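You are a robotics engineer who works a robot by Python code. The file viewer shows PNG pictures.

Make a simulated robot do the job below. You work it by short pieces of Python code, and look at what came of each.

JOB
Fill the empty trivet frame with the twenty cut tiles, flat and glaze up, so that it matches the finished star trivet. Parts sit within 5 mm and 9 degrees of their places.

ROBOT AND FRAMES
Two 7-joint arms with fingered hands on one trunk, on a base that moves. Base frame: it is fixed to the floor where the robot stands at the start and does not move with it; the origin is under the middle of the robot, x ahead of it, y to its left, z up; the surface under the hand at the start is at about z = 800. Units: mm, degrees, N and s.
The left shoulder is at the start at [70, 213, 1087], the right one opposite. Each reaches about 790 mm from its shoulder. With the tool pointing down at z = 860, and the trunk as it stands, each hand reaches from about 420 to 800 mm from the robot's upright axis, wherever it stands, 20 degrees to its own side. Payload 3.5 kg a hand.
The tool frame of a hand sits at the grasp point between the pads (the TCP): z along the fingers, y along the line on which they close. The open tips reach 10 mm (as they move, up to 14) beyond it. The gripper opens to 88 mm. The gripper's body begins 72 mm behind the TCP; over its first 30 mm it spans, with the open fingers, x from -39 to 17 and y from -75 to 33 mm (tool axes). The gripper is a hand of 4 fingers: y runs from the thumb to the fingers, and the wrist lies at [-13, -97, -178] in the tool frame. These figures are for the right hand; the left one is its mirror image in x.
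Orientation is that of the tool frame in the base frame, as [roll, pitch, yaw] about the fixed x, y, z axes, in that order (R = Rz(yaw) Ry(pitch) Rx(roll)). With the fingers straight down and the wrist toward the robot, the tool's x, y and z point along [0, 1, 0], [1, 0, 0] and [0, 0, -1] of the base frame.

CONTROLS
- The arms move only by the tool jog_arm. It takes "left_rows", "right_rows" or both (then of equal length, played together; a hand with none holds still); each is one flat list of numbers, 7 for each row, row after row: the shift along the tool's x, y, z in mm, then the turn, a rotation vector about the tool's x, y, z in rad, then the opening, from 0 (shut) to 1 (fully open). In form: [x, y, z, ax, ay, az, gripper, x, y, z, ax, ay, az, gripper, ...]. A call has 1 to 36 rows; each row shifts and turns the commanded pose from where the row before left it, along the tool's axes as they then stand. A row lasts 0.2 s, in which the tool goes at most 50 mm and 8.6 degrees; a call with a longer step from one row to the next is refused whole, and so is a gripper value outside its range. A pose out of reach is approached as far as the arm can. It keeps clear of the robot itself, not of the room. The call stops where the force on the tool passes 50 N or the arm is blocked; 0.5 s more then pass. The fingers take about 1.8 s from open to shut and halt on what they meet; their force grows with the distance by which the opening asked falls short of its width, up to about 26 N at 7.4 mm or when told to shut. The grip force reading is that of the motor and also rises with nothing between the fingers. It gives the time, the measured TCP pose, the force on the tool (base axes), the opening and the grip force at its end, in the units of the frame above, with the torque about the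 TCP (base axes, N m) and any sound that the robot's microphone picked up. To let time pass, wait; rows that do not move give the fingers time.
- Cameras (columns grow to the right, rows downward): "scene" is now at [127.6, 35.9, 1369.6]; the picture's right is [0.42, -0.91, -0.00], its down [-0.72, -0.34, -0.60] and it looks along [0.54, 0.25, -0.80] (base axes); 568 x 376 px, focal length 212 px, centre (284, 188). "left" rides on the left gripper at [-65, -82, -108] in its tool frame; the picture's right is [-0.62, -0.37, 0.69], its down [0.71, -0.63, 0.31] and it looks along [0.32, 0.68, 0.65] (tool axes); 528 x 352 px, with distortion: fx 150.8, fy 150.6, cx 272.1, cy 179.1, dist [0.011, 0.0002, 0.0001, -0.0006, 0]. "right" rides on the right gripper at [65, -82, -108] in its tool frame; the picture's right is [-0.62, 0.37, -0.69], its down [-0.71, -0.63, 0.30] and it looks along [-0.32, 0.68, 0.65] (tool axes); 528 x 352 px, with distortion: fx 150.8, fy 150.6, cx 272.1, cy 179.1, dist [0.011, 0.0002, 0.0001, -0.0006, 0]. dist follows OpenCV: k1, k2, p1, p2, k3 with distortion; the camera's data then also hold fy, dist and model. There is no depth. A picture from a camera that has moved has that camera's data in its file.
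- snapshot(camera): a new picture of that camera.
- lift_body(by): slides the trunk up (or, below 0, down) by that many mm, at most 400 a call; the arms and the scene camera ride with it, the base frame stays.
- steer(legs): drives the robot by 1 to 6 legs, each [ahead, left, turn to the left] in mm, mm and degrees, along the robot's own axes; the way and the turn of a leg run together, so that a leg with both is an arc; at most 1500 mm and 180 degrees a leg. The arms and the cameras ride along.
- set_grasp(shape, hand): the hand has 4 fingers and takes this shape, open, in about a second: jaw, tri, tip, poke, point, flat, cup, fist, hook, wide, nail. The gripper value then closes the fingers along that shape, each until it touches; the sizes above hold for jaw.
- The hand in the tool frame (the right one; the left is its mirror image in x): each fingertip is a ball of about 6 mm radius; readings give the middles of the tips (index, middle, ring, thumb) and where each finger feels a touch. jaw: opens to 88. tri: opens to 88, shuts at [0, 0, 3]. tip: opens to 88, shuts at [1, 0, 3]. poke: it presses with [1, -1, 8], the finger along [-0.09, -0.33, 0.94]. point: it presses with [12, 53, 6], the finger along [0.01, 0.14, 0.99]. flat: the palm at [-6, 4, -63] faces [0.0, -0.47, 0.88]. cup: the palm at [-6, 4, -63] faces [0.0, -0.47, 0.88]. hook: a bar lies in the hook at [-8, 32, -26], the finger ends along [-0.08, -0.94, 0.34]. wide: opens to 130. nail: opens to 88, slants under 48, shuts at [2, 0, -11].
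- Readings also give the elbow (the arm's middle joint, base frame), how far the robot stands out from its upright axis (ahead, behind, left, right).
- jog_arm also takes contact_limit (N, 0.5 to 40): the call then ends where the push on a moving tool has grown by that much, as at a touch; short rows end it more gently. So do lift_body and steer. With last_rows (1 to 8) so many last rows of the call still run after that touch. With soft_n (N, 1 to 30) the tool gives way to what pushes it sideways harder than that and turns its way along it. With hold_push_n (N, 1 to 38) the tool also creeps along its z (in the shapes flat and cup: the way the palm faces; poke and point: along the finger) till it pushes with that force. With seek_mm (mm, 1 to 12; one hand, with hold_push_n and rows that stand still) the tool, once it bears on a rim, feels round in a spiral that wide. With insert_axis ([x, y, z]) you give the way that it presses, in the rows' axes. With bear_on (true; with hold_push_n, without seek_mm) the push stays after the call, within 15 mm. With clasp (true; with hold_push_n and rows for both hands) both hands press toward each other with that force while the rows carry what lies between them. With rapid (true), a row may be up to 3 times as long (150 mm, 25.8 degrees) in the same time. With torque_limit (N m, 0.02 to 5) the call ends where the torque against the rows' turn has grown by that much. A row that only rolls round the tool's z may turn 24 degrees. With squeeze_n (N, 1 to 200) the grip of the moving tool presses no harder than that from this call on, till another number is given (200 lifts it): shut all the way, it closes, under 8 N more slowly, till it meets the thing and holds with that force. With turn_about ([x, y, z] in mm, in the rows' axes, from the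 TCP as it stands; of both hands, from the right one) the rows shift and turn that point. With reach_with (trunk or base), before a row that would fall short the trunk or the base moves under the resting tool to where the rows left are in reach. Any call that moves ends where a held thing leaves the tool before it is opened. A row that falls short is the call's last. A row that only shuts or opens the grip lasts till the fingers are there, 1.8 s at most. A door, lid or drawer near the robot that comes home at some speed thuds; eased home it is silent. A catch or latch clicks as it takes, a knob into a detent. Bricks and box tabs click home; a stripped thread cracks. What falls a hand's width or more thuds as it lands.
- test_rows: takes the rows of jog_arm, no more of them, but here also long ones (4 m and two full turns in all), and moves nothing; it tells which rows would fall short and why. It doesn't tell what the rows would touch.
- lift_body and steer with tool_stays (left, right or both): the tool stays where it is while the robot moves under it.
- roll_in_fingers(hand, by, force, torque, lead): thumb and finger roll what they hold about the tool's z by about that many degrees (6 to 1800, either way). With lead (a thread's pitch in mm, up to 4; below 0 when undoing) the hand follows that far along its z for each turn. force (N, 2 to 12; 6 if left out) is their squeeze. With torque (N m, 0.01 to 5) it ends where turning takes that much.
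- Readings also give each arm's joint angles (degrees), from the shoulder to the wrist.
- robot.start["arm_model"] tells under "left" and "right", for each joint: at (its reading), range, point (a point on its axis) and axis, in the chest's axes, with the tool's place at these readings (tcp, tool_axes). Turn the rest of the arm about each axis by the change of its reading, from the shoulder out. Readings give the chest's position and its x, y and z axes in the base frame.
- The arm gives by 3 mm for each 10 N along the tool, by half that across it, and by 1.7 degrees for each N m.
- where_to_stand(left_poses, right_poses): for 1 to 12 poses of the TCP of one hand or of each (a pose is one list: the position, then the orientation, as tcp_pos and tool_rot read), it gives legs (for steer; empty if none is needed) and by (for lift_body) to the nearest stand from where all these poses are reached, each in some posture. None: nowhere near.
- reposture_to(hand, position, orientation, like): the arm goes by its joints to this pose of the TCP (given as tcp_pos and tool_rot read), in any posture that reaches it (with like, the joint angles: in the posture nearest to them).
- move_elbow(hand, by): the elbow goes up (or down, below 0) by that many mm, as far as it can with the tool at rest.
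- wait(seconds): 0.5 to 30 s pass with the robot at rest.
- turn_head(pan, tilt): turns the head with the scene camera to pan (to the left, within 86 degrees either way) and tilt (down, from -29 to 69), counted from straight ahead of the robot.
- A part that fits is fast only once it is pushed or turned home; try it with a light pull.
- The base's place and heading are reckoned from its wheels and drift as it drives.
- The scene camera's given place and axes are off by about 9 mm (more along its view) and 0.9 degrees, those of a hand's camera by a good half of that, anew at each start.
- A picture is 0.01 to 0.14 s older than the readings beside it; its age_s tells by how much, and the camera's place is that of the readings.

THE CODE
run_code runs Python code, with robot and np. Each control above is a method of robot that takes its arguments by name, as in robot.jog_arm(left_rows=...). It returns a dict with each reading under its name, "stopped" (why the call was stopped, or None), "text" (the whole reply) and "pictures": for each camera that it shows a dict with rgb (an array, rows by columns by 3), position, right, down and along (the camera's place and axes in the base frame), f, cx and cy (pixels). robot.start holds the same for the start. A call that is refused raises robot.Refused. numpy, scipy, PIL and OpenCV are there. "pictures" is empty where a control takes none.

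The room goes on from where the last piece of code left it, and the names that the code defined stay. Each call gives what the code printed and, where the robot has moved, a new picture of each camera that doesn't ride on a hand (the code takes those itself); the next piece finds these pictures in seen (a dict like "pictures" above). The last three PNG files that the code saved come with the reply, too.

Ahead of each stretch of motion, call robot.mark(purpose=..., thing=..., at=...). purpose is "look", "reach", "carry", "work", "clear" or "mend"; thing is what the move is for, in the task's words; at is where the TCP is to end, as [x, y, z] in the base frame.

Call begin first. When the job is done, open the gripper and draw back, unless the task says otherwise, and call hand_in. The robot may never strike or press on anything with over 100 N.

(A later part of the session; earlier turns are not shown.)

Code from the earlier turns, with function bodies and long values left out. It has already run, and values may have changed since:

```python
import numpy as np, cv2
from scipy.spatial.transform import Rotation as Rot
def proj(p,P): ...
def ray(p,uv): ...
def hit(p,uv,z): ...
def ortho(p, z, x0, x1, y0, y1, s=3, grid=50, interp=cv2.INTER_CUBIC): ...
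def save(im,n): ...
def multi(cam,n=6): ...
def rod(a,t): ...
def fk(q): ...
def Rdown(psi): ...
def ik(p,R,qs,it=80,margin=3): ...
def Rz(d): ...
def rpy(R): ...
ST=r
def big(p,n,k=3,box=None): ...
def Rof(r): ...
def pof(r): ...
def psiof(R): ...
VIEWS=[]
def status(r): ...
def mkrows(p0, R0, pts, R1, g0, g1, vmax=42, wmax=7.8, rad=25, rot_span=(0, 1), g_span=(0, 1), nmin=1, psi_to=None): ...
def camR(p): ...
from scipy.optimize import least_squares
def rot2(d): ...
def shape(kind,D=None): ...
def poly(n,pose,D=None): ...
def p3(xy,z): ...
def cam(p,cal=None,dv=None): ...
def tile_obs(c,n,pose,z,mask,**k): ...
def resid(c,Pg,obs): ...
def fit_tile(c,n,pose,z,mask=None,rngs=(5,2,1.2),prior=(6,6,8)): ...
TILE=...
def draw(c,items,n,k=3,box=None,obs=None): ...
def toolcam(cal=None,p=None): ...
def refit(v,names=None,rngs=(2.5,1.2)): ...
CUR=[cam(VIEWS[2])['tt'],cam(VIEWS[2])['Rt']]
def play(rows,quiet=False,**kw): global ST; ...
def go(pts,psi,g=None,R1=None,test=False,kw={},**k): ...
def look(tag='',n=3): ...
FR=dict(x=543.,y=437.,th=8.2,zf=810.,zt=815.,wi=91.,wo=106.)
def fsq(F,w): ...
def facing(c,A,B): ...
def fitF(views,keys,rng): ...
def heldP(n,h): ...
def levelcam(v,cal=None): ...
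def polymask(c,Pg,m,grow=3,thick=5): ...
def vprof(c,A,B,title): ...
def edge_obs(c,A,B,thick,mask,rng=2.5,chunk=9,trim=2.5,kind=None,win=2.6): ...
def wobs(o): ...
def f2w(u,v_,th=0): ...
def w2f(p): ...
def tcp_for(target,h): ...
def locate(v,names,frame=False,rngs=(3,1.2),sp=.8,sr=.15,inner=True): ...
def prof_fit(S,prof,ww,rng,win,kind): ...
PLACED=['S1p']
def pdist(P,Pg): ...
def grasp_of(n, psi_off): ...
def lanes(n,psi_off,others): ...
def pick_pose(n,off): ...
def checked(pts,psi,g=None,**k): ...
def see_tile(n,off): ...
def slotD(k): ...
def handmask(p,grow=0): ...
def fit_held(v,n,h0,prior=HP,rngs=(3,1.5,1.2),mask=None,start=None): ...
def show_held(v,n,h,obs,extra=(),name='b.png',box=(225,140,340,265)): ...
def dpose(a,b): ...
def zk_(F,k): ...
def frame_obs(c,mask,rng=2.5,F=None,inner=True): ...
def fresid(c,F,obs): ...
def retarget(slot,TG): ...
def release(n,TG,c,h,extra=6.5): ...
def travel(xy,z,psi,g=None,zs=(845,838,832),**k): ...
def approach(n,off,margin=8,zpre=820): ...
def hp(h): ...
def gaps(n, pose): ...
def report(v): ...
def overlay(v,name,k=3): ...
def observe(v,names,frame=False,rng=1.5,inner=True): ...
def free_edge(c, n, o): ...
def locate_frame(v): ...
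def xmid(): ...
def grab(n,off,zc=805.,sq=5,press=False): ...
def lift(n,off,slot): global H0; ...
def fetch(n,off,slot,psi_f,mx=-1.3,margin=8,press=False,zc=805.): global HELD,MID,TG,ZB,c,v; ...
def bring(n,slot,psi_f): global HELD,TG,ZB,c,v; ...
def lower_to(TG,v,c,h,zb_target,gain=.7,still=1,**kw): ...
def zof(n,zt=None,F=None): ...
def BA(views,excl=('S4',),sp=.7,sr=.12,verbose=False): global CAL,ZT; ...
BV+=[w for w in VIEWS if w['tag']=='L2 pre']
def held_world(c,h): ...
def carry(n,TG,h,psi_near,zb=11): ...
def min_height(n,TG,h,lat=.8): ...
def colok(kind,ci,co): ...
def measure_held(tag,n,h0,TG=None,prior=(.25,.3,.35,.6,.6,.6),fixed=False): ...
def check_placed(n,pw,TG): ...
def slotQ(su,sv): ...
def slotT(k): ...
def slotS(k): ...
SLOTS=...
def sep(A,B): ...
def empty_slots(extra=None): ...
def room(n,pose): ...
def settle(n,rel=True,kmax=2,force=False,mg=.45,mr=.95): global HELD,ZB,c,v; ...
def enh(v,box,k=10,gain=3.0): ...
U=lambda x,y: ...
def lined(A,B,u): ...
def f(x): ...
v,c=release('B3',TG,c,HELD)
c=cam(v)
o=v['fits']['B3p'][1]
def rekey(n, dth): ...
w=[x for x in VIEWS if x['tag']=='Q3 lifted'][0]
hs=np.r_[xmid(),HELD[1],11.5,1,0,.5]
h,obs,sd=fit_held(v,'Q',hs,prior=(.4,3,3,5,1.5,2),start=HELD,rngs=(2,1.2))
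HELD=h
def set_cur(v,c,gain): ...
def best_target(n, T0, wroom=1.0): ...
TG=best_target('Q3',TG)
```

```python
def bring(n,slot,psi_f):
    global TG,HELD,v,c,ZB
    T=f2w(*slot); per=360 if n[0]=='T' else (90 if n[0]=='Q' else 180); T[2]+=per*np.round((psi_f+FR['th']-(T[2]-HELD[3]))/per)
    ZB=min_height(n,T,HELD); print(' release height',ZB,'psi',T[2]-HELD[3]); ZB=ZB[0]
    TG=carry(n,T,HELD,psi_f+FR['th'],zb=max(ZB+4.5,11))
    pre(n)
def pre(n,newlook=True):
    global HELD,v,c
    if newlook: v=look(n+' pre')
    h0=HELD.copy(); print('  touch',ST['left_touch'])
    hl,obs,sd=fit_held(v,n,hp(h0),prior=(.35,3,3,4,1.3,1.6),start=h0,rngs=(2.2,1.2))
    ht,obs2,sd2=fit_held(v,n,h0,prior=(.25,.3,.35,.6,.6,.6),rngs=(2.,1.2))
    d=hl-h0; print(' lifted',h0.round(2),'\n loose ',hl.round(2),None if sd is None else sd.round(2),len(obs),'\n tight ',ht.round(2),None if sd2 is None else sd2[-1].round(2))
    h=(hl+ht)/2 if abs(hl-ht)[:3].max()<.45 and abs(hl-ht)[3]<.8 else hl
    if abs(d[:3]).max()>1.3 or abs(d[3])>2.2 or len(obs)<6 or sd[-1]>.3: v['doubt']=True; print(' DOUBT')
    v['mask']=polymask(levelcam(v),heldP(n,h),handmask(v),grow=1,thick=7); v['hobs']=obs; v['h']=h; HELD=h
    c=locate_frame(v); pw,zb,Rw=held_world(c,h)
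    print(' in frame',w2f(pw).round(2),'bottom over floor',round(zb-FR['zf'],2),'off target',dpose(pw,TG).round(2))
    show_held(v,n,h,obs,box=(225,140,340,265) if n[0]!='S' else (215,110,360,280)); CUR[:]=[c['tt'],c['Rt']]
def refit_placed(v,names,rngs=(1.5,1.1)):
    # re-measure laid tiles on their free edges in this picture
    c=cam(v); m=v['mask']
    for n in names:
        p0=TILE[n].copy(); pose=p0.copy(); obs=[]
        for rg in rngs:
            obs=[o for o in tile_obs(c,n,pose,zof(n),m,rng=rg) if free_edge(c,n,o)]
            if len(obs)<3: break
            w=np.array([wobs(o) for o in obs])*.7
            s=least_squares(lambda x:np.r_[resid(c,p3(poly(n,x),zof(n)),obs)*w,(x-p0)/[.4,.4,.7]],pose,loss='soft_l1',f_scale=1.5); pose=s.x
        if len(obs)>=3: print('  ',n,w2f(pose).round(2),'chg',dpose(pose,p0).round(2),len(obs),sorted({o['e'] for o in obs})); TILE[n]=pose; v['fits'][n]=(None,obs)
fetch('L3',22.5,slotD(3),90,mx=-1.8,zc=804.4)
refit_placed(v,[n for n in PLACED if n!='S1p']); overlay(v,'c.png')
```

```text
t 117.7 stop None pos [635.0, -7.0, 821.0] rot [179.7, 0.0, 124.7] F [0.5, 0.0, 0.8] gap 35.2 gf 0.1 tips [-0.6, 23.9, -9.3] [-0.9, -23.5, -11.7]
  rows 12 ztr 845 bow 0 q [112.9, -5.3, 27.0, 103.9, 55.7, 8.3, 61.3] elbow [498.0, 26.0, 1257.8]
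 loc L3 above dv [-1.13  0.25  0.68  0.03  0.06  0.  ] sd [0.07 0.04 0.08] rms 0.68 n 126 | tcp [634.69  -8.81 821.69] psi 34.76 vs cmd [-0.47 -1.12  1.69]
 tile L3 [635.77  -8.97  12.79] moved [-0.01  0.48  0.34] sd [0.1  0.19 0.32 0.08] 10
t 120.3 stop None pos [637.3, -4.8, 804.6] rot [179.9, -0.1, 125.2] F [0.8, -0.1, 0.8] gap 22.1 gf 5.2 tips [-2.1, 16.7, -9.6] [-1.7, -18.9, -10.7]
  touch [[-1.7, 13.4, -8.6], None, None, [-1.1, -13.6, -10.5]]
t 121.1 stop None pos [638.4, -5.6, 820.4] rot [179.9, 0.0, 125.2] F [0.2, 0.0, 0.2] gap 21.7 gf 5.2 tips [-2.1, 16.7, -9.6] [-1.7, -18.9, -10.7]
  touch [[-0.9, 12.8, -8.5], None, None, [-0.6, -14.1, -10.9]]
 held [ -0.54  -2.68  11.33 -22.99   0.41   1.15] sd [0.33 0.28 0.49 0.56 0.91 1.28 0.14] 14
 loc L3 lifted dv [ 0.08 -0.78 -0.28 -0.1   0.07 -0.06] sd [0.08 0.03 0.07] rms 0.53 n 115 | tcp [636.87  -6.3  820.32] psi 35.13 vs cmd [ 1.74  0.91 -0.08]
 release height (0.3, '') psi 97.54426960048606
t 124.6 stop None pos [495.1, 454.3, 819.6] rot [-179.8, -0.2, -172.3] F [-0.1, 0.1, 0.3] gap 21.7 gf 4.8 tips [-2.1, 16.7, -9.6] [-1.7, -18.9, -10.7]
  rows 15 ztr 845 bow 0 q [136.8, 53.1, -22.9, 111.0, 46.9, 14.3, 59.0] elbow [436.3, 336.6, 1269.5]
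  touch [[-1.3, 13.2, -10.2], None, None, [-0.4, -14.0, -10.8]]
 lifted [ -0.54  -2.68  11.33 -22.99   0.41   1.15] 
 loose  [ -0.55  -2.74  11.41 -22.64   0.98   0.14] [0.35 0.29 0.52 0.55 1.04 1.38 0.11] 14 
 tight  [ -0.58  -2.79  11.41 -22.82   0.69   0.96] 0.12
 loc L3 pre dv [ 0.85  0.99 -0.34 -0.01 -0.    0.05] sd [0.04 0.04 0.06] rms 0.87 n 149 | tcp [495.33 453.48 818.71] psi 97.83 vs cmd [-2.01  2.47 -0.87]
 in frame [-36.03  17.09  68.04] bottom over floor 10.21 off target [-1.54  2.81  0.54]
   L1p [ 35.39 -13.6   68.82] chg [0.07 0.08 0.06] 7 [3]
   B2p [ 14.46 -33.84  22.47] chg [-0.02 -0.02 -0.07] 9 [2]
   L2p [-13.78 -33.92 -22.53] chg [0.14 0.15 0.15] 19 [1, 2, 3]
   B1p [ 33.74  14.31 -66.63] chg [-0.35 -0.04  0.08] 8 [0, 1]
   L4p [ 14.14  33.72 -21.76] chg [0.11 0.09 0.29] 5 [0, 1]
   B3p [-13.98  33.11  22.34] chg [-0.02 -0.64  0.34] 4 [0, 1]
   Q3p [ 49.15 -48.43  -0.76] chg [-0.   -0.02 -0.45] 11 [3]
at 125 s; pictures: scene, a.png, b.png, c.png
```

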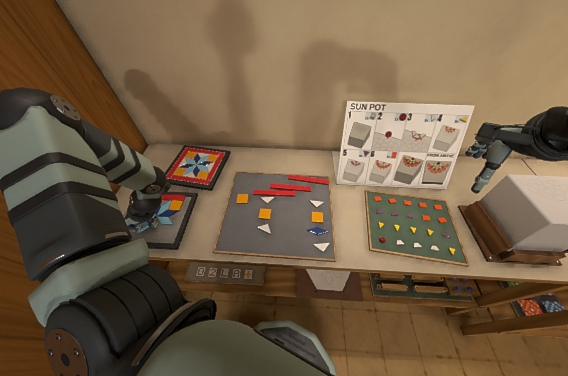

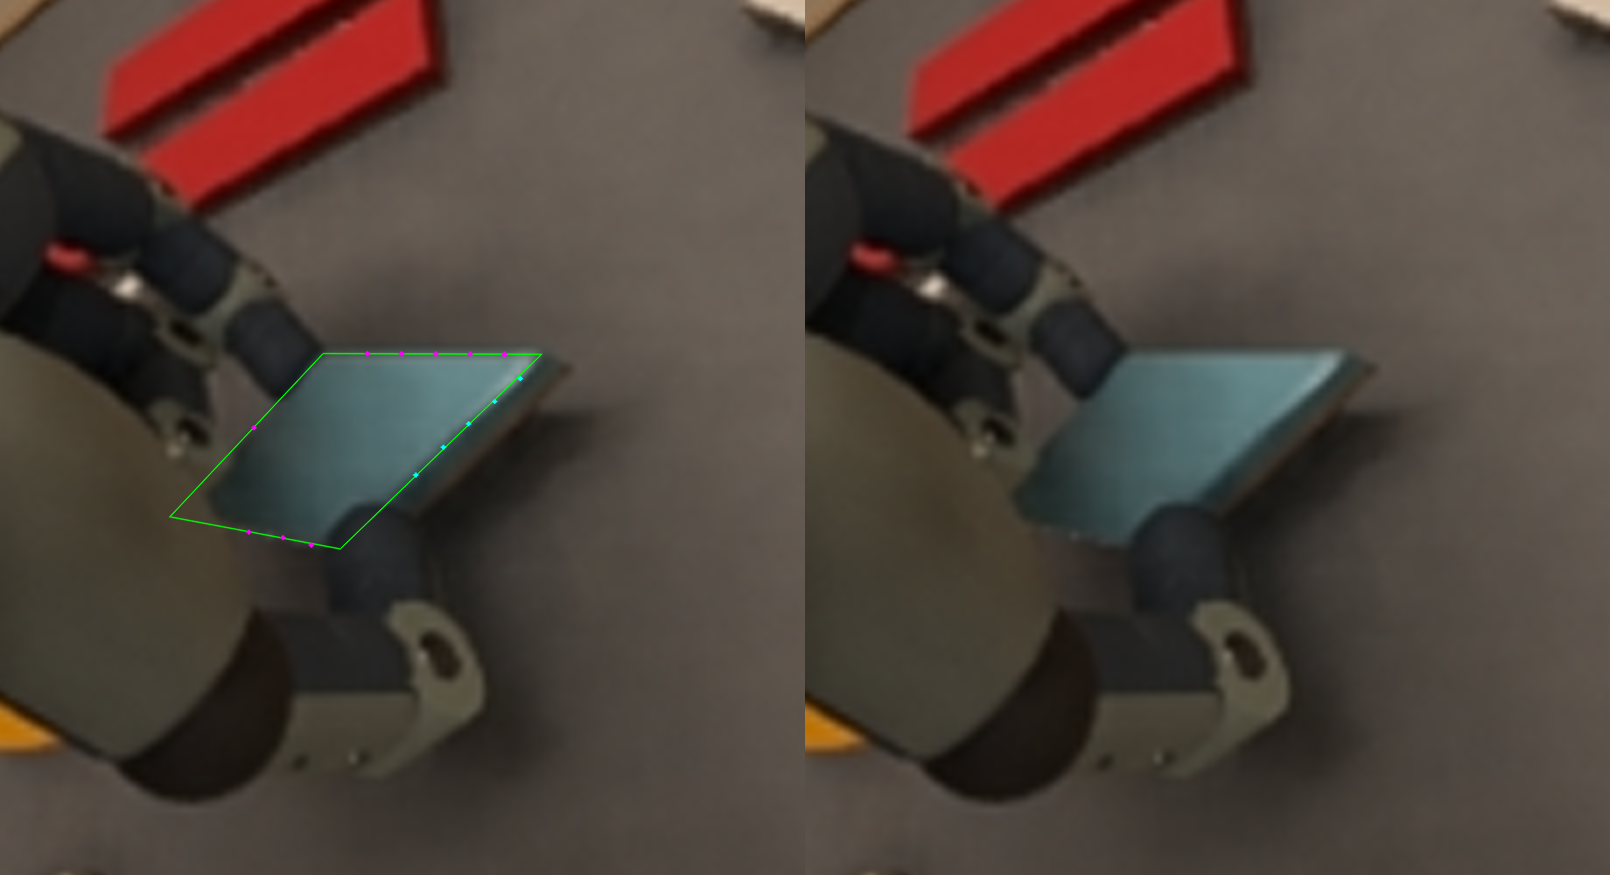

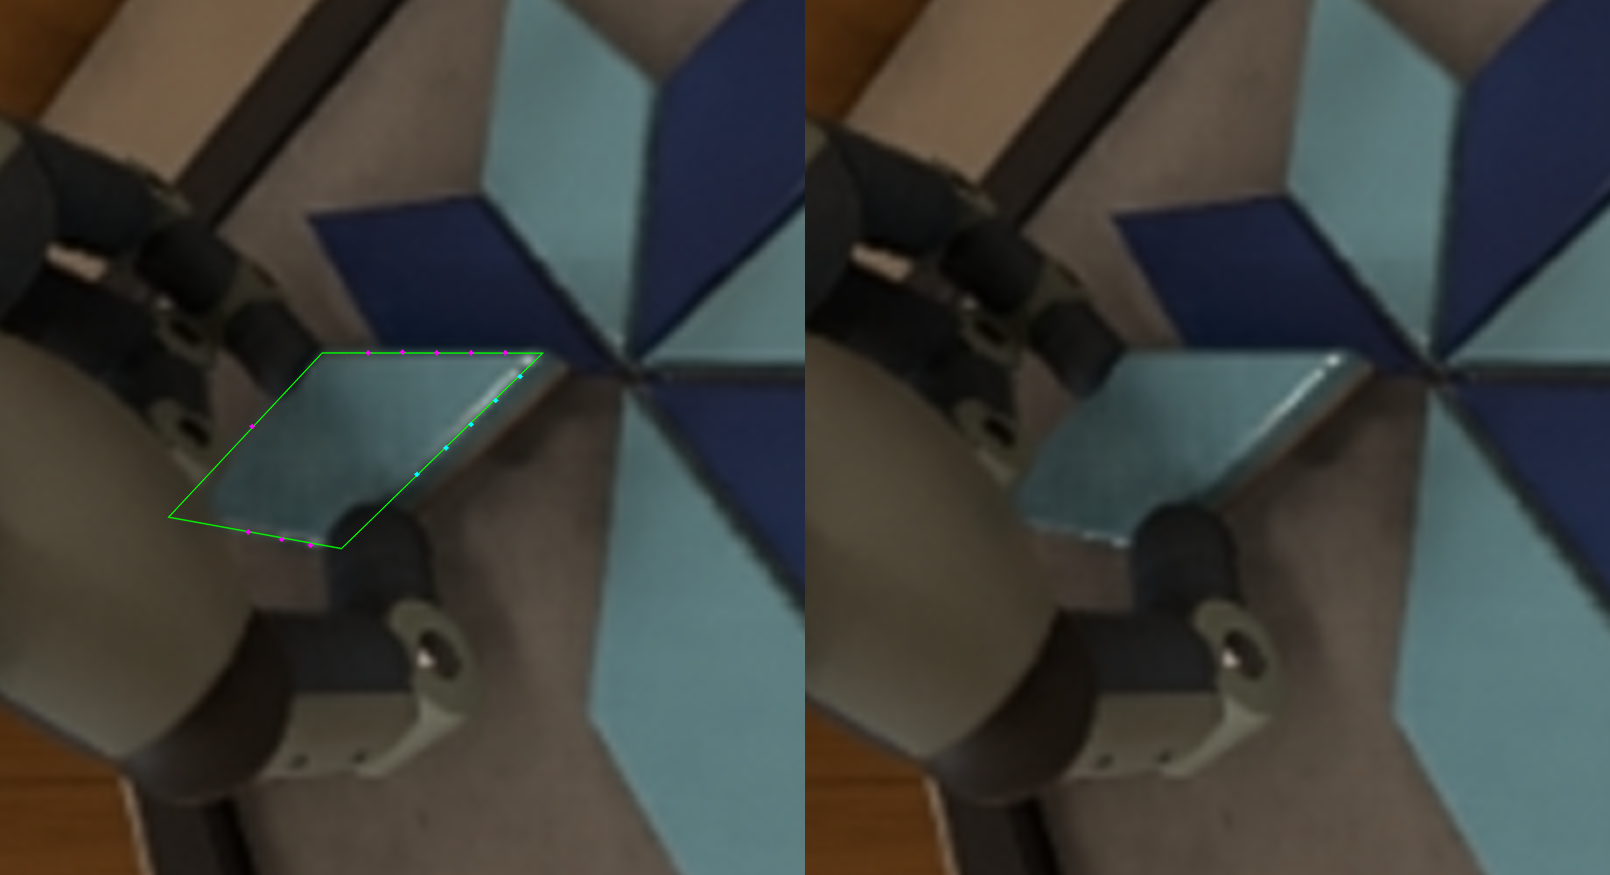

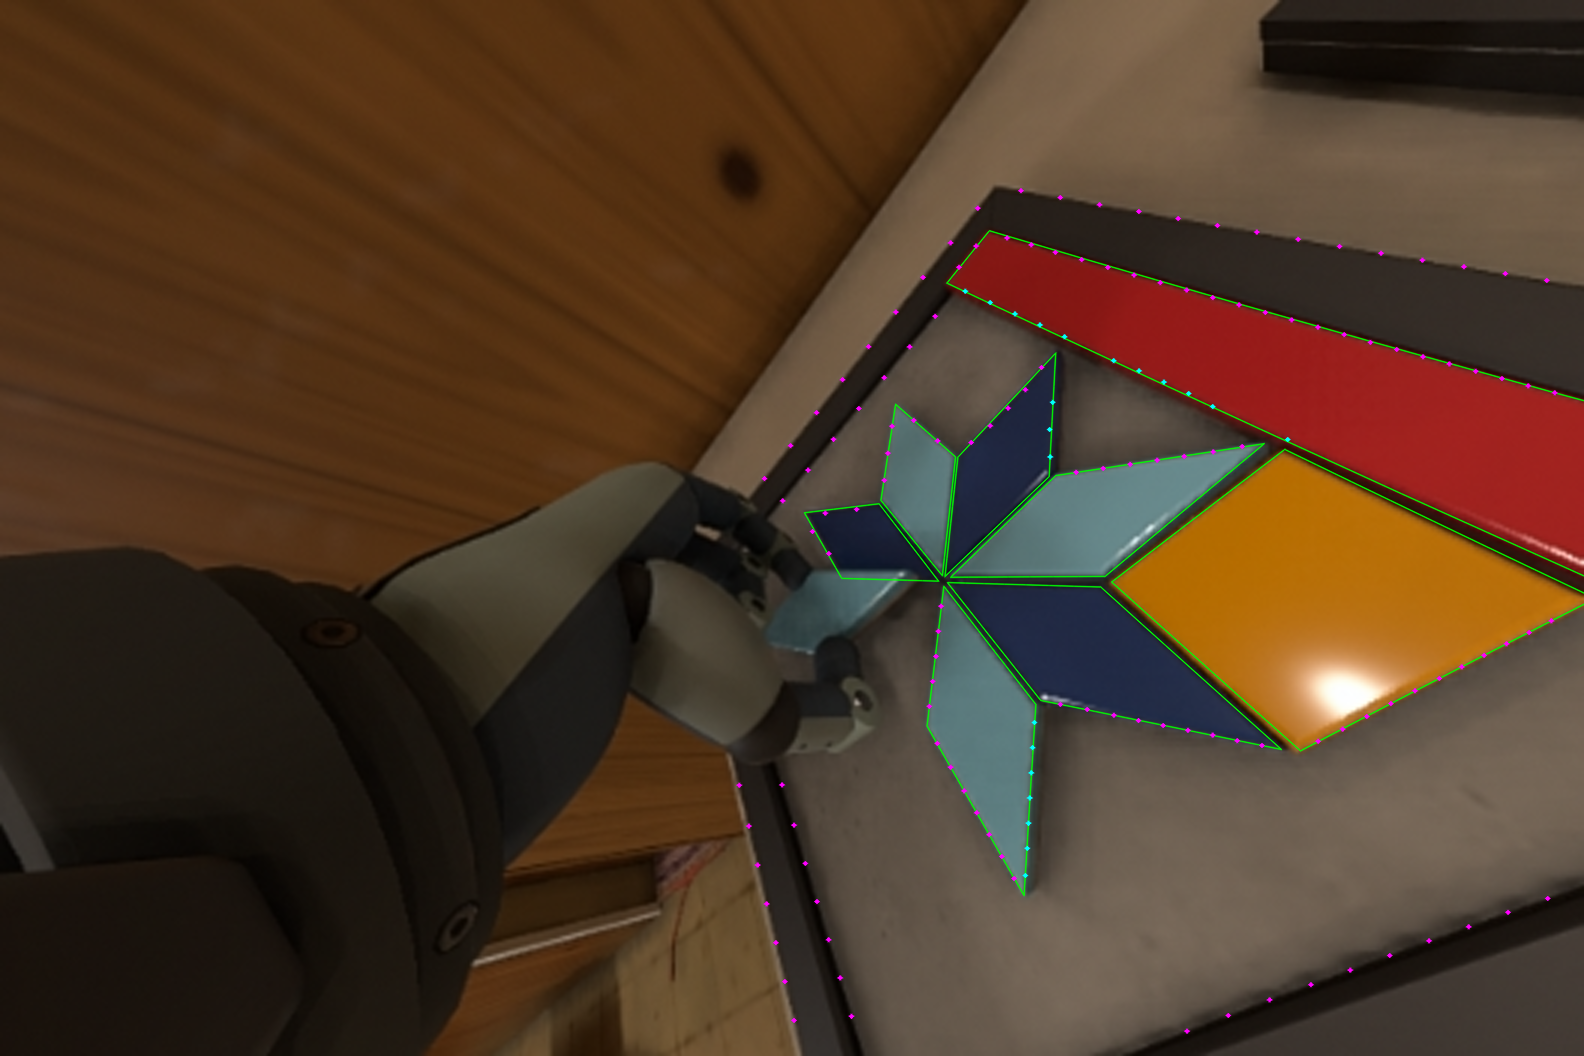

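```python
BV.append(v); BA(BV); c=cam(v)
TG=best_target('L3',retarget(slotD(3),TG))
settle('L3',mr=1.2)
```

```text
BA it 2 rms 0.53 cal [-1.25 -3.83 -7.24  0.03  0.5  -0.32] z 816.1 FR [535.91 440.65   7.08 812.47 817.19  91.11 107.15   7.49] [0.25 0.25 0.1  0.55 0.55 0.08 0.1  0.07]
[('S1p', [80.25, 9.98, 0.0]), ('L1p', [35.34, -13.72, 68.8]), ('B2p', [14.48, -33.99, 22.42]), ('L2p', [-13.96, -34.09, -22.65]), ('B1p', [33.89, 14.24, -66.61]), ('L4p', [14.04, 33.66, -21.98]), ('B3p', [-13.9, 32.51, 21.95]), ('Q3p', [49.1, -48.56, -0.82])]
 target shift [-0.71 -0.11 -0.55] gaps {'L1p': 3.0, 'B2p': 4.1, 'L2p': 3.4, 'B1p': 3.5, 'L4p': 4.0, 'B3p': 1.3} room {'Bd4': 1.4, 'Tt2': 1.1, 'QNL': 1.6}
 release height 0.3 
t 126.4 stop None pos [497.9, 449.3, 809.1] rot [-179.6, 0.3, -173.3] F [-0.6, 0.2, 0.1] gap 21.7 gf 4.7 tips [-2.1, 16.7, -9.6] [-1.7, -18.9, -10.7]
 loc L3 low dv [ 0.25  0.13 -1.06 -0.06 -0.   -0.08] sd [0.04 0.04 0.06] rms 0.69 n 153 | tcp [496.38 448.23 809.41] psi 96.77 vs cmd [-0.1  -2.38 -0.06]
 held [ -0.55  -2.77  11.44 -22.77   0.84   0.54] chg [ 0.02 -0.    0.09 -0.14]  rms 0.08 14 in frame [-35.65  11.84  66.91] bottom over floor 0.9 ('off target', array([-0.45, -2.34, -0.04]))
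  gaps {'L1p': 5.0, 'B2p': 4.6, 'L2p': 2.0, 'B3p': 3.2} room {'Bd4': -1.0, 'Tt2': -0.8, 'Ss2': 2.3}
t 127.1 stop None pos [497.2, 450.6, 808.4] rot [180.0, 0.0, -173.2] F [0.3, -0.5, 0.8] gap 21.7 gf 4.3 tips [-2.1, 16.7, -9.6] [-1.7, -18.9, -10.7]
 loc L3 low dv [ 0.45 -0.84 -0.39 -0.    0.1  -0.07] sd [0.04 0.04 0.06] rms 0.67 n 150 | tcp [496.67 450.44 809.3 ] psi 96.73 vs cmd [ 0.13 -0.16  0.08]
 held [ -0.55  -2.8   11.46 -22.76   0.87   0.52] chg [ 0.02 -0.1   0.09  0.06]  rms 0.16 14 in frame [-35.    13.96  66.89] bottom over floor 0.78 ('off target', array([ 0.19, -0.21, -0.06]))
  gaps {'L1p': 3.0, 'B2p': 4.0, 'L2p': 3.1, 'B1p': 3.4, 'L4p': 3.8, 'B3p': 1.3} room {'Bd4': 1.1, 'Tt2': 1.1, 'QNL': 1.8}
at 127 s; pictures: scene, b.png
```

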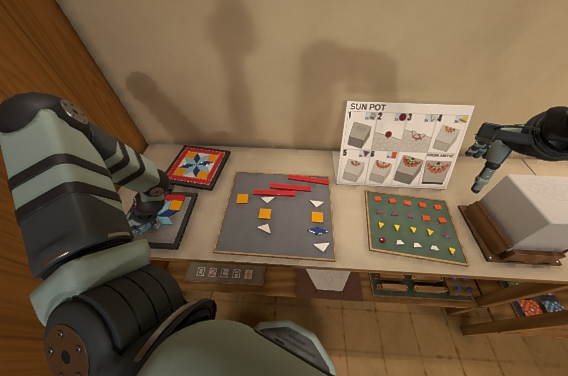

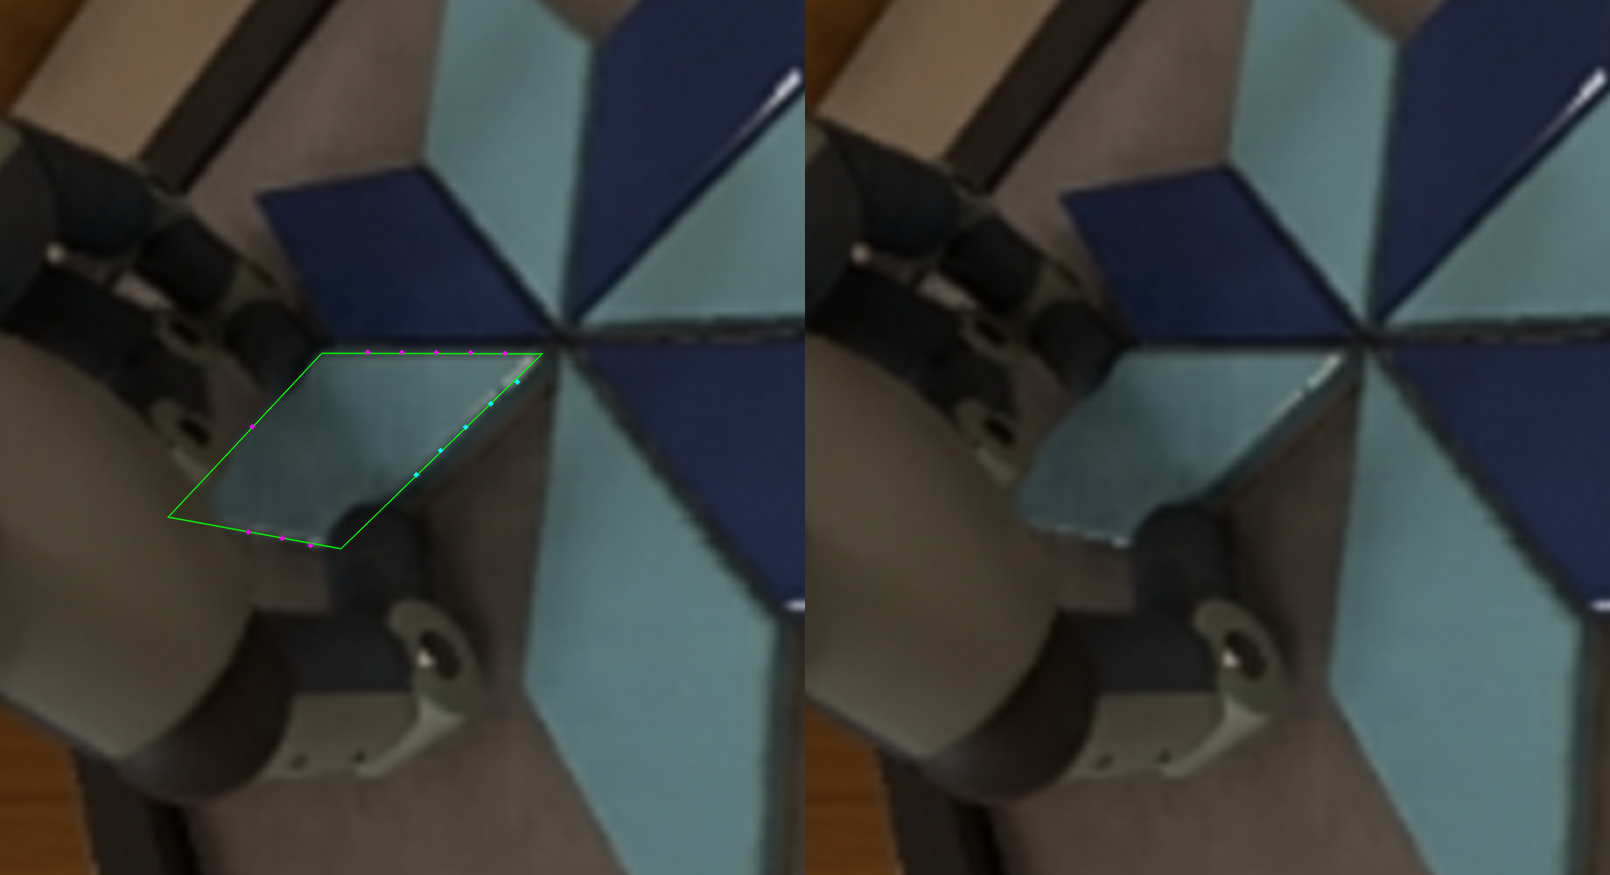

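```python
v,c=release('L3',TG,c,HELD); BV.append(v); print(gaps('L3',TILE['L3p']),room('L3',TILE['L3p']))
fetch('B4',-22.5,slotD(4),90,mx=-.6,zc=804.5)
refit_placed(v,[n for n in PLACED if n!='S1p'])
```

```text
t 128.6 stop None pos [496.9, 450.5, 808.4] rot [180.0, 0.0, -173.2] F [-0.3, -0.2, 0.0] gap 32.8 gf 0.1 tips [-0.4, 23.1, -10.2] [-1.4, -23.6, -11.1]
 loc L3 released dv [ 0.33 -0.78 -0.48 -0.09  0.04 -0.04] sd [0.04 0.04 0.06] rms 0.66 n 150 | tcp [496.28 450.41 809.22] psi 96.77 vs cmd [-0.39 -0.04 -0.07]
 placed L3p [-35.34  13.87  66.77] off target [-0.14 -0.3  -0.19] vs held [-0.34 -0.09 -0.13] sd [0.41 0.2  0.7  0.12] 7
{'L1p': 3.4, 'B2p': 4.3, 'L2p': 3.2, 'B1p': 3.8, 'L4p': 4.1, 'B3p': 1.6} {'Bd4': 1.0, 'Tt2': 0.8, 'QNL': 1.8}
t 133.5 stop None pos [581.8, -103.5, 817.6] rot [-179.8, -0.2, 72.2] F [0.5, 0.8, -0.1] gap 33.8 gf 0.1 tips [-0.4, 23.1, -10.2] [-0.6, -23.7, -10.8]
  rows 19 ztr 845 bow 0 q [113.2, 0.0, 33.7, 114.9, 39.1, 34.2, 13.7] elbow [508.2, 45.8, 1259.9]
 loc B4 above dv [ 1.28 -0.33  0.69  0.06  0.09  0.04] sd [0.15 0.14 0.27] rms 0.65 n 49 | tcp [ 582.14 -103.48  820.11] psi -17.76 vs cmd [ 2.03 -1.01  0.11]
 tile B4 [ 579.42 -102.92    4.9 ] moved [-0.03 -0.03  0.35] sd [0.16 0.31 0.47 0.07] 9
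t 135.8 stop None pos [582.3, -102.5, 805.9] rot [179.3, -0.1, 72.1] F [0.1, -1.2, 8.5] gap 23.9 gf 5.4 tips [-1.9, 17.0, -10.6] [-1.1, -19.4, -11.4]
  touch [[-0.1, 32.6, -9.3], None, None, [-1.0, -14.0, -9.9]]
t 136.7 stop None pos [581.8, -101.3, 818.4] rot [179.9, -0.2, 72.2] F [0.0, -0.6, -0.8] gap 22.7 gf 4.8 tips [-1.9, 17.0, -10.6] [-3.0, -19.4, -11.3]
  touch [[-2.1, 12.8, -9.2], None, None, [-1.0, -14.1, -8.3]]
 held [-0.45 -0.63  9.21 21.71 -0.22  1.09] sd [0.35 0.47 0.49 1.39 1.13 1.28 0.56] 15
 loc B4 lifted dv [ 0.06  0.37  0.54 -0.    0.03  0.07] sd [0.17 0.15 0.35] rms 0.54 n 39 | tcp [ 580.25 -102.63  819.59] psi -17.73 vs cmd [ 0.17 -0.13 -0.91]
 release height (5.4, 'index L3p') psi 97.87083939637841
t 141.0 stop None pos [501.5, 424.1, 819.5] rot [-179.8, -0.2, -172.1] F [0.0, -0.3, 0.5] gap 22.1 gf 5.3 tips [-2.3, 18.0, -11.0] [-2.2, -18.8, -10.6]
  rows 19 ztr 845 bow 0 q [134.3, 52.4, -15.9, 113.8, 52.4, 14.5, 64.3] elbow [444.5, 327.1, 1268.7]
  touch [[-0.4, 13.2, -5.9], None, None, [0.0, -13.6, -6.9]]
 lifted [-0.45 -0.63  9.21 21.71 -0.22  1.09] 
 loose  [-0.26 -1.6   8.11 24.73 -1.14  5.78] [0.35 0.55 0.52 1.71 1.43 1.23 0.34] 15 
 tight  [-0.55 -0.58  9.06 22.17 -0.55  1.16] 0.36
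 DOUBT
 loc B4 pre dv [ 0.48 -0.62  0.02 -0.03  0.06 -0.11] sd [0.06 0.03 0.06] rms 0.64 n 166 | tcp [500.83 423.63 819.51] psi 97.91 vs cmd [-1.85  0.94 -2.25]
 in frame [-35.02 -13.16 115.6 ] bottom over floor 7.65 off target [-0.54  1.12  3.1 ]
   L1p [ 35.37 -13.7   68.73] chg [ 0.02  0.02 -0.07] 5 [3]
   B2p [ 14.54 -33.93  22.51] chg [0.06 0.06 0.09] 5 [2]
   L2p [-13.88 -34.13 -22.27] chg [ 0.08 -0.03  0.38] 15 [1, 2, 3]
   B1p [ 34.04  14.12 -66.63] chg [ 0.14 -0.12 -0.02] 7 [0, 1]
   L4p [ 14.03  33.79 -21.79] chg [-0.01  0.13  0.19] 5 [0, 1]
   B3p [-13.84  32.21  22.22] chg [ 0.06 -0.3   0.27] 4 [0, 1]
   Q3p [ 49.1  -48.44  -0.62] chg [0.   0.12 0.2 ] 8 [3]
at 141 s; pictures: scene, c.png, a.png, b.png
```

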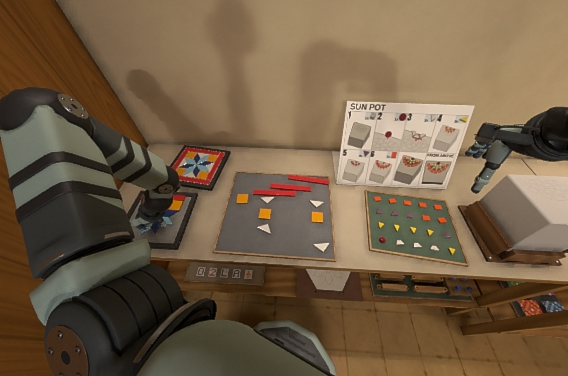

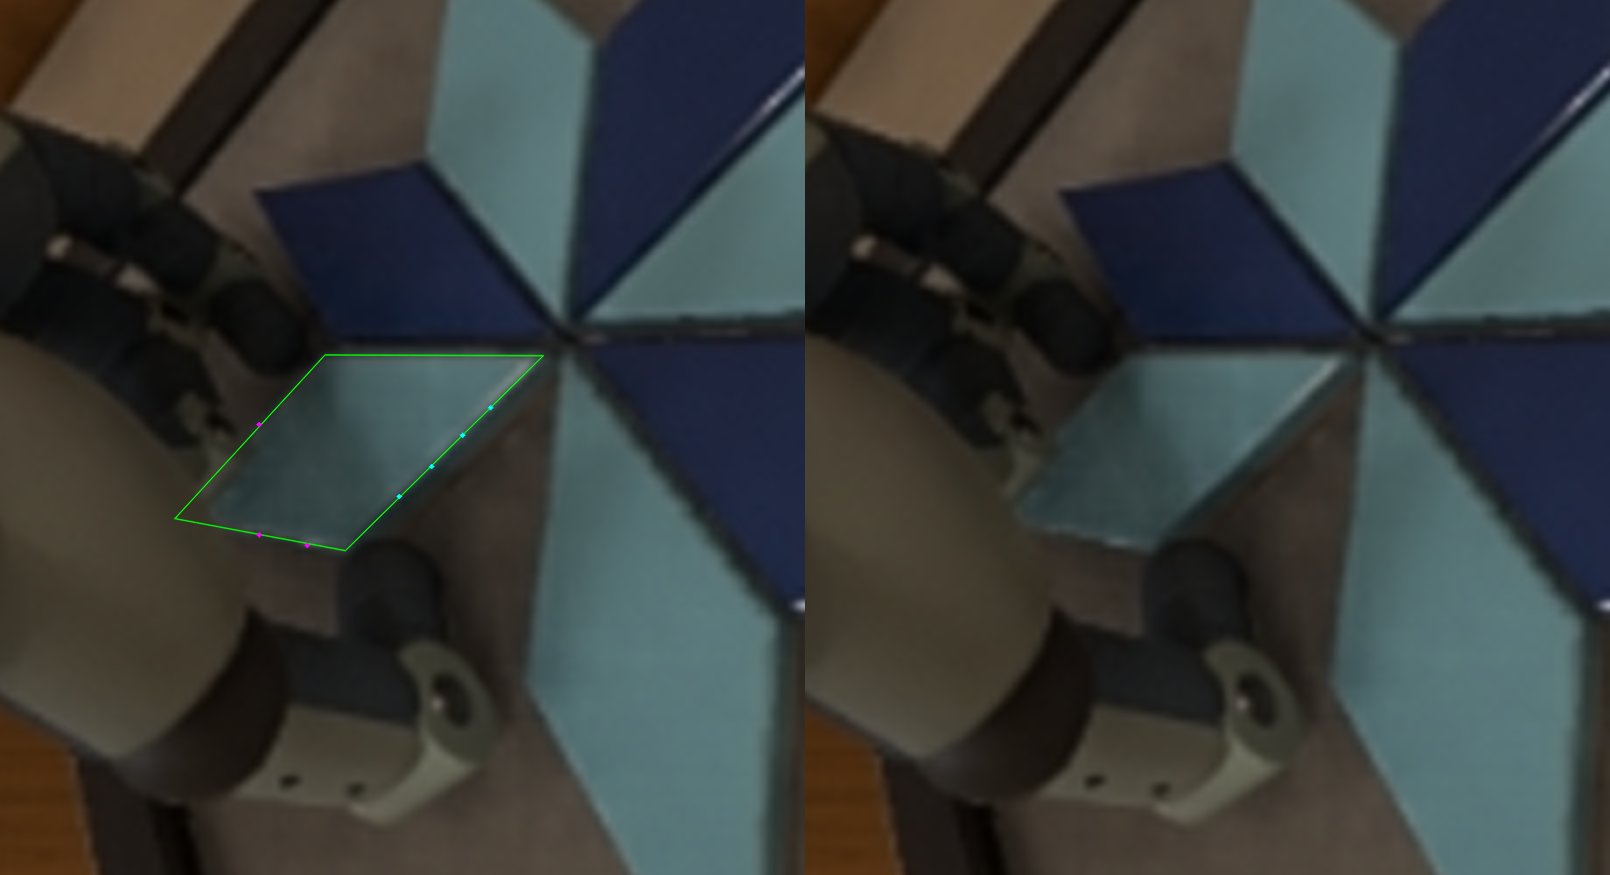

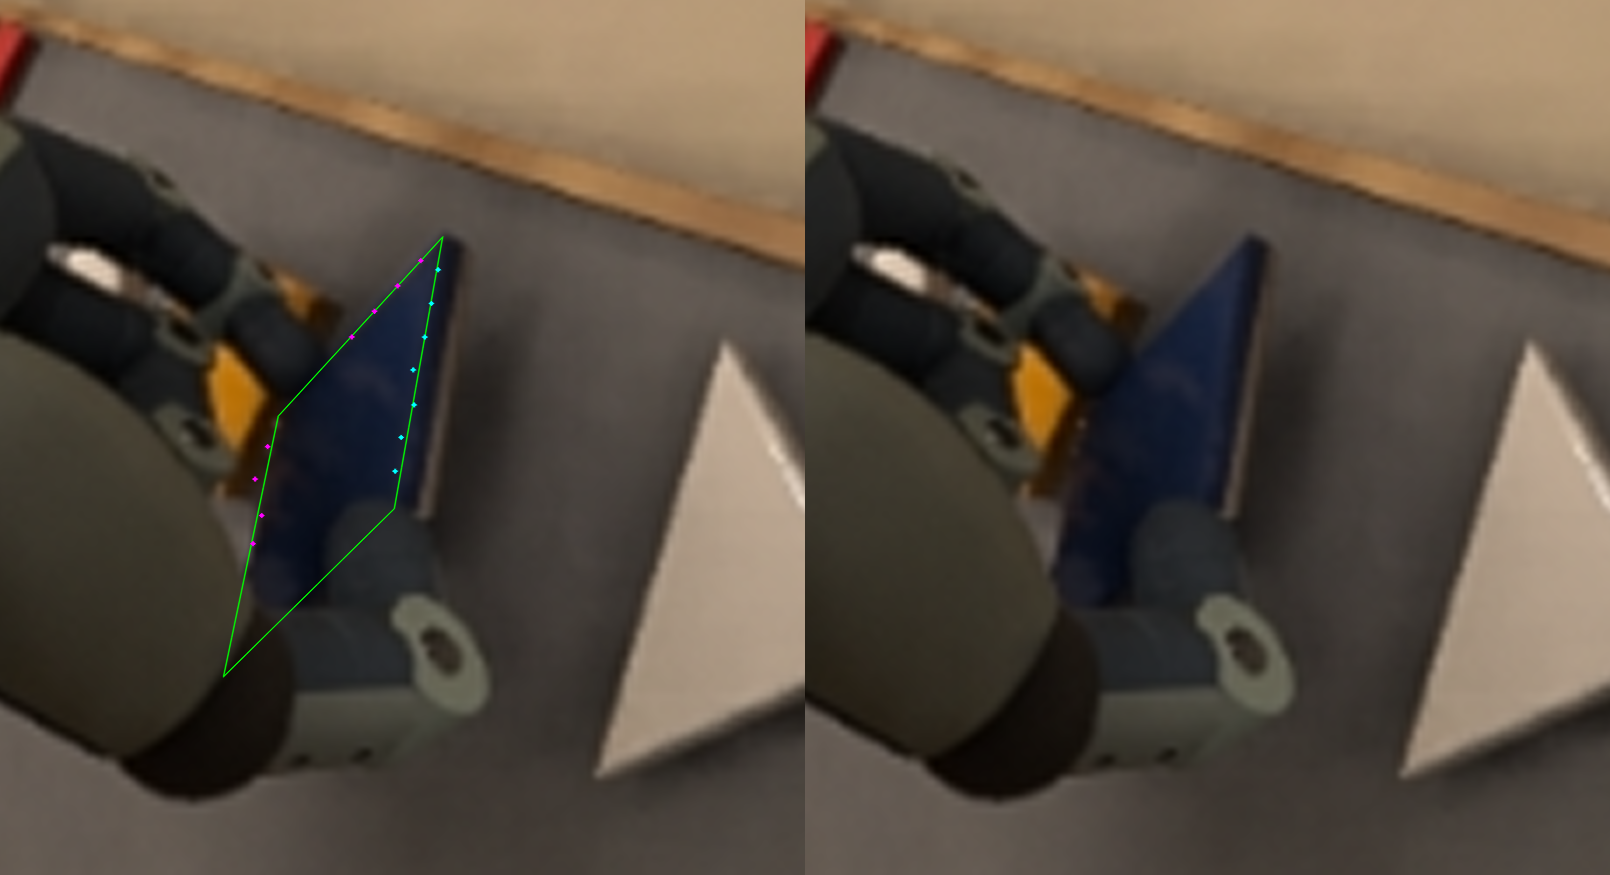

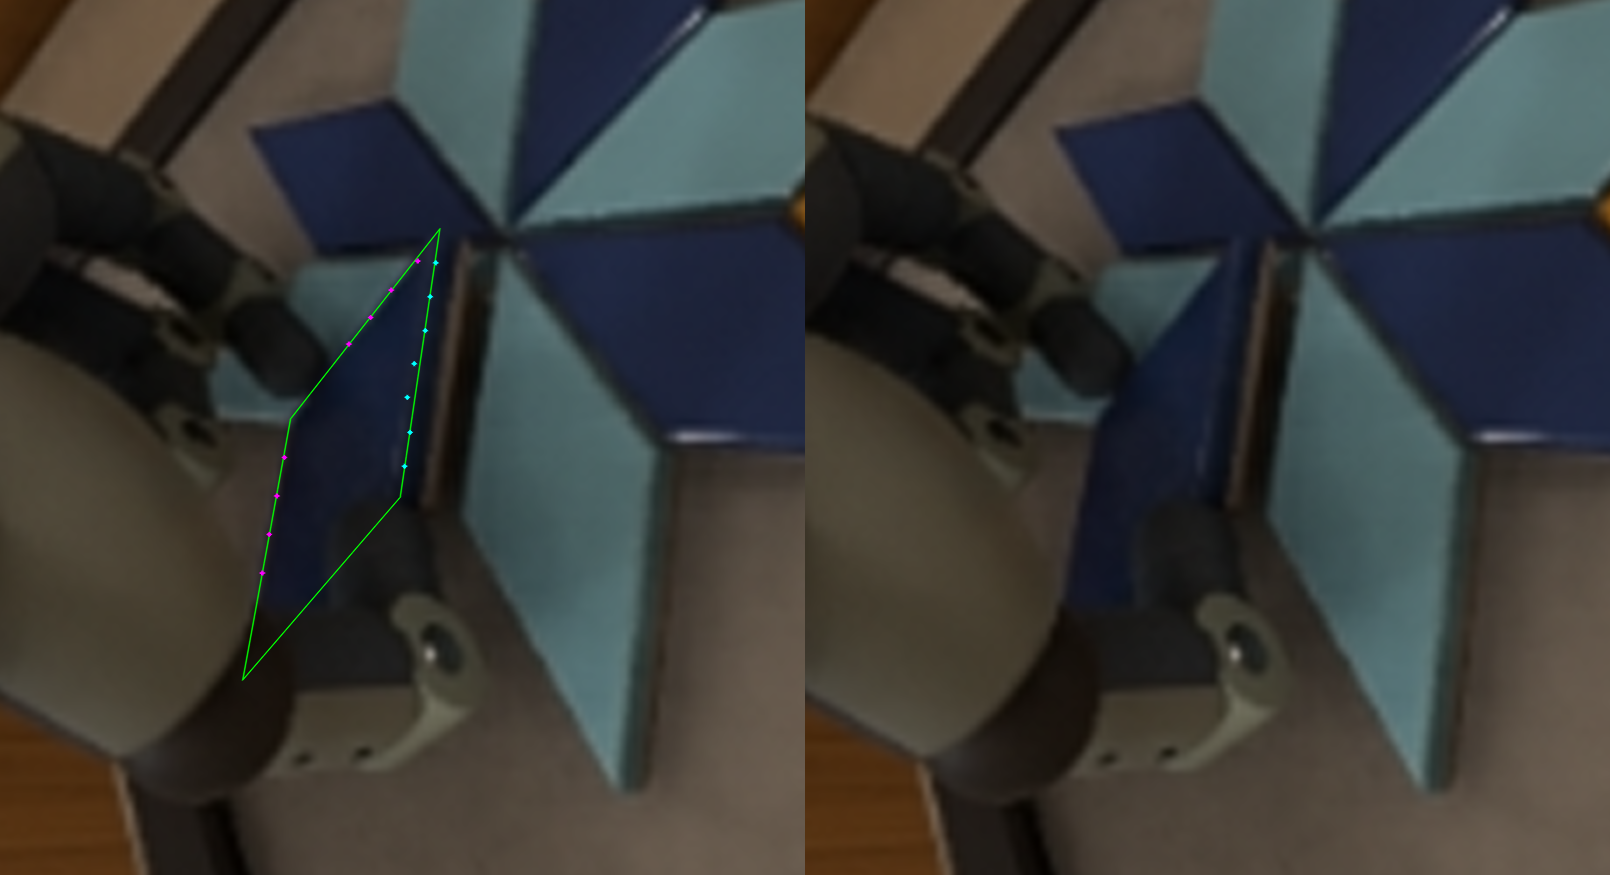

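```python
w=[x for x in VIEWS if x['tag']=='B4 lifted'][0]
for pr in [(.4,3,3,4,3,4),(.4,3,3,3,8,8),(1,3,3,2,8,8)]:
    h,obs,sd=fit_held(v,'B',[-.2,-.6,8,22,0,3],prior=pr,start=HELD,rngs=(1.5,1.1)); pw,zb,_=held_world(c,h)
    print(h.round(2),sd.round(2),len(obs),w2f(pw).round(2),round(zb-FR['zf'],1),gaps('B4',pw),heldP('B',h)[:,2].round(1))
a=enh(v,(250,165,305,235),14,2.4); save(np.hstack([enh(w,(250,165,305,235),14,2.4),a]),'a.png')
up=(Rz(h[3])@Rot.from_euler('xy',h[4:6],degrees=True).as_matrix())[:,2]
vv=dict(levelcam(v)); vv['rgb']=np.clip(255*(v['rgb']*2.4/255.)**.8,0,255).astype(np.uint8)
draw(vv,[heldP('B',h),heldP('B',h)-7.4*up],'b.png',14,(250,165,305,240),obs)
```

```text
[-0.17 -1.73  8.21 23.66 -1.84  6.49] [0.4  0.6  0.56 2.54 2.15 1.34 0.32] 15 [-34.83 -13.1  114.53] 7.7 {'L2p': 2.7, 'B1p': 4.4, 'L4p': 4.0, 'B3p': 0.6, 'L3p': -1.3} [6.6 7.1 9.8 9.3]
[-0.19 -1.52  8.1  22.65 -2.75  6.01] [0.39 0.6  0.56 2.54 2.2  1.43 0.32] 15 [-34.99 -13.07 113.52] 7.6 {'B2p': 4.7, 'L2p': 3.0, 'B1p': 3.9, 'L4p': 4.0, 'B3p': 0.9, 'L3p': -0.8} [6.6 6.4 9.6 9.8]
[-0.17 -1.48  8.05 22.33 -3.03  5.84] [0.93 0.67 1.03 1.85 1.65 1.34 0.32] 15 [-35.03 -13.03 113.2 ] 7.6 {'B2p': 4.5, 'L2p': 3.0, 'B1p': 3.8, 'L4p': 3.9, 'B3p': 0.9, 'L3p': -0.7} [6.6 6.2 9.5 9.9]
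at 141 s; pictures: a.png, b.png
```

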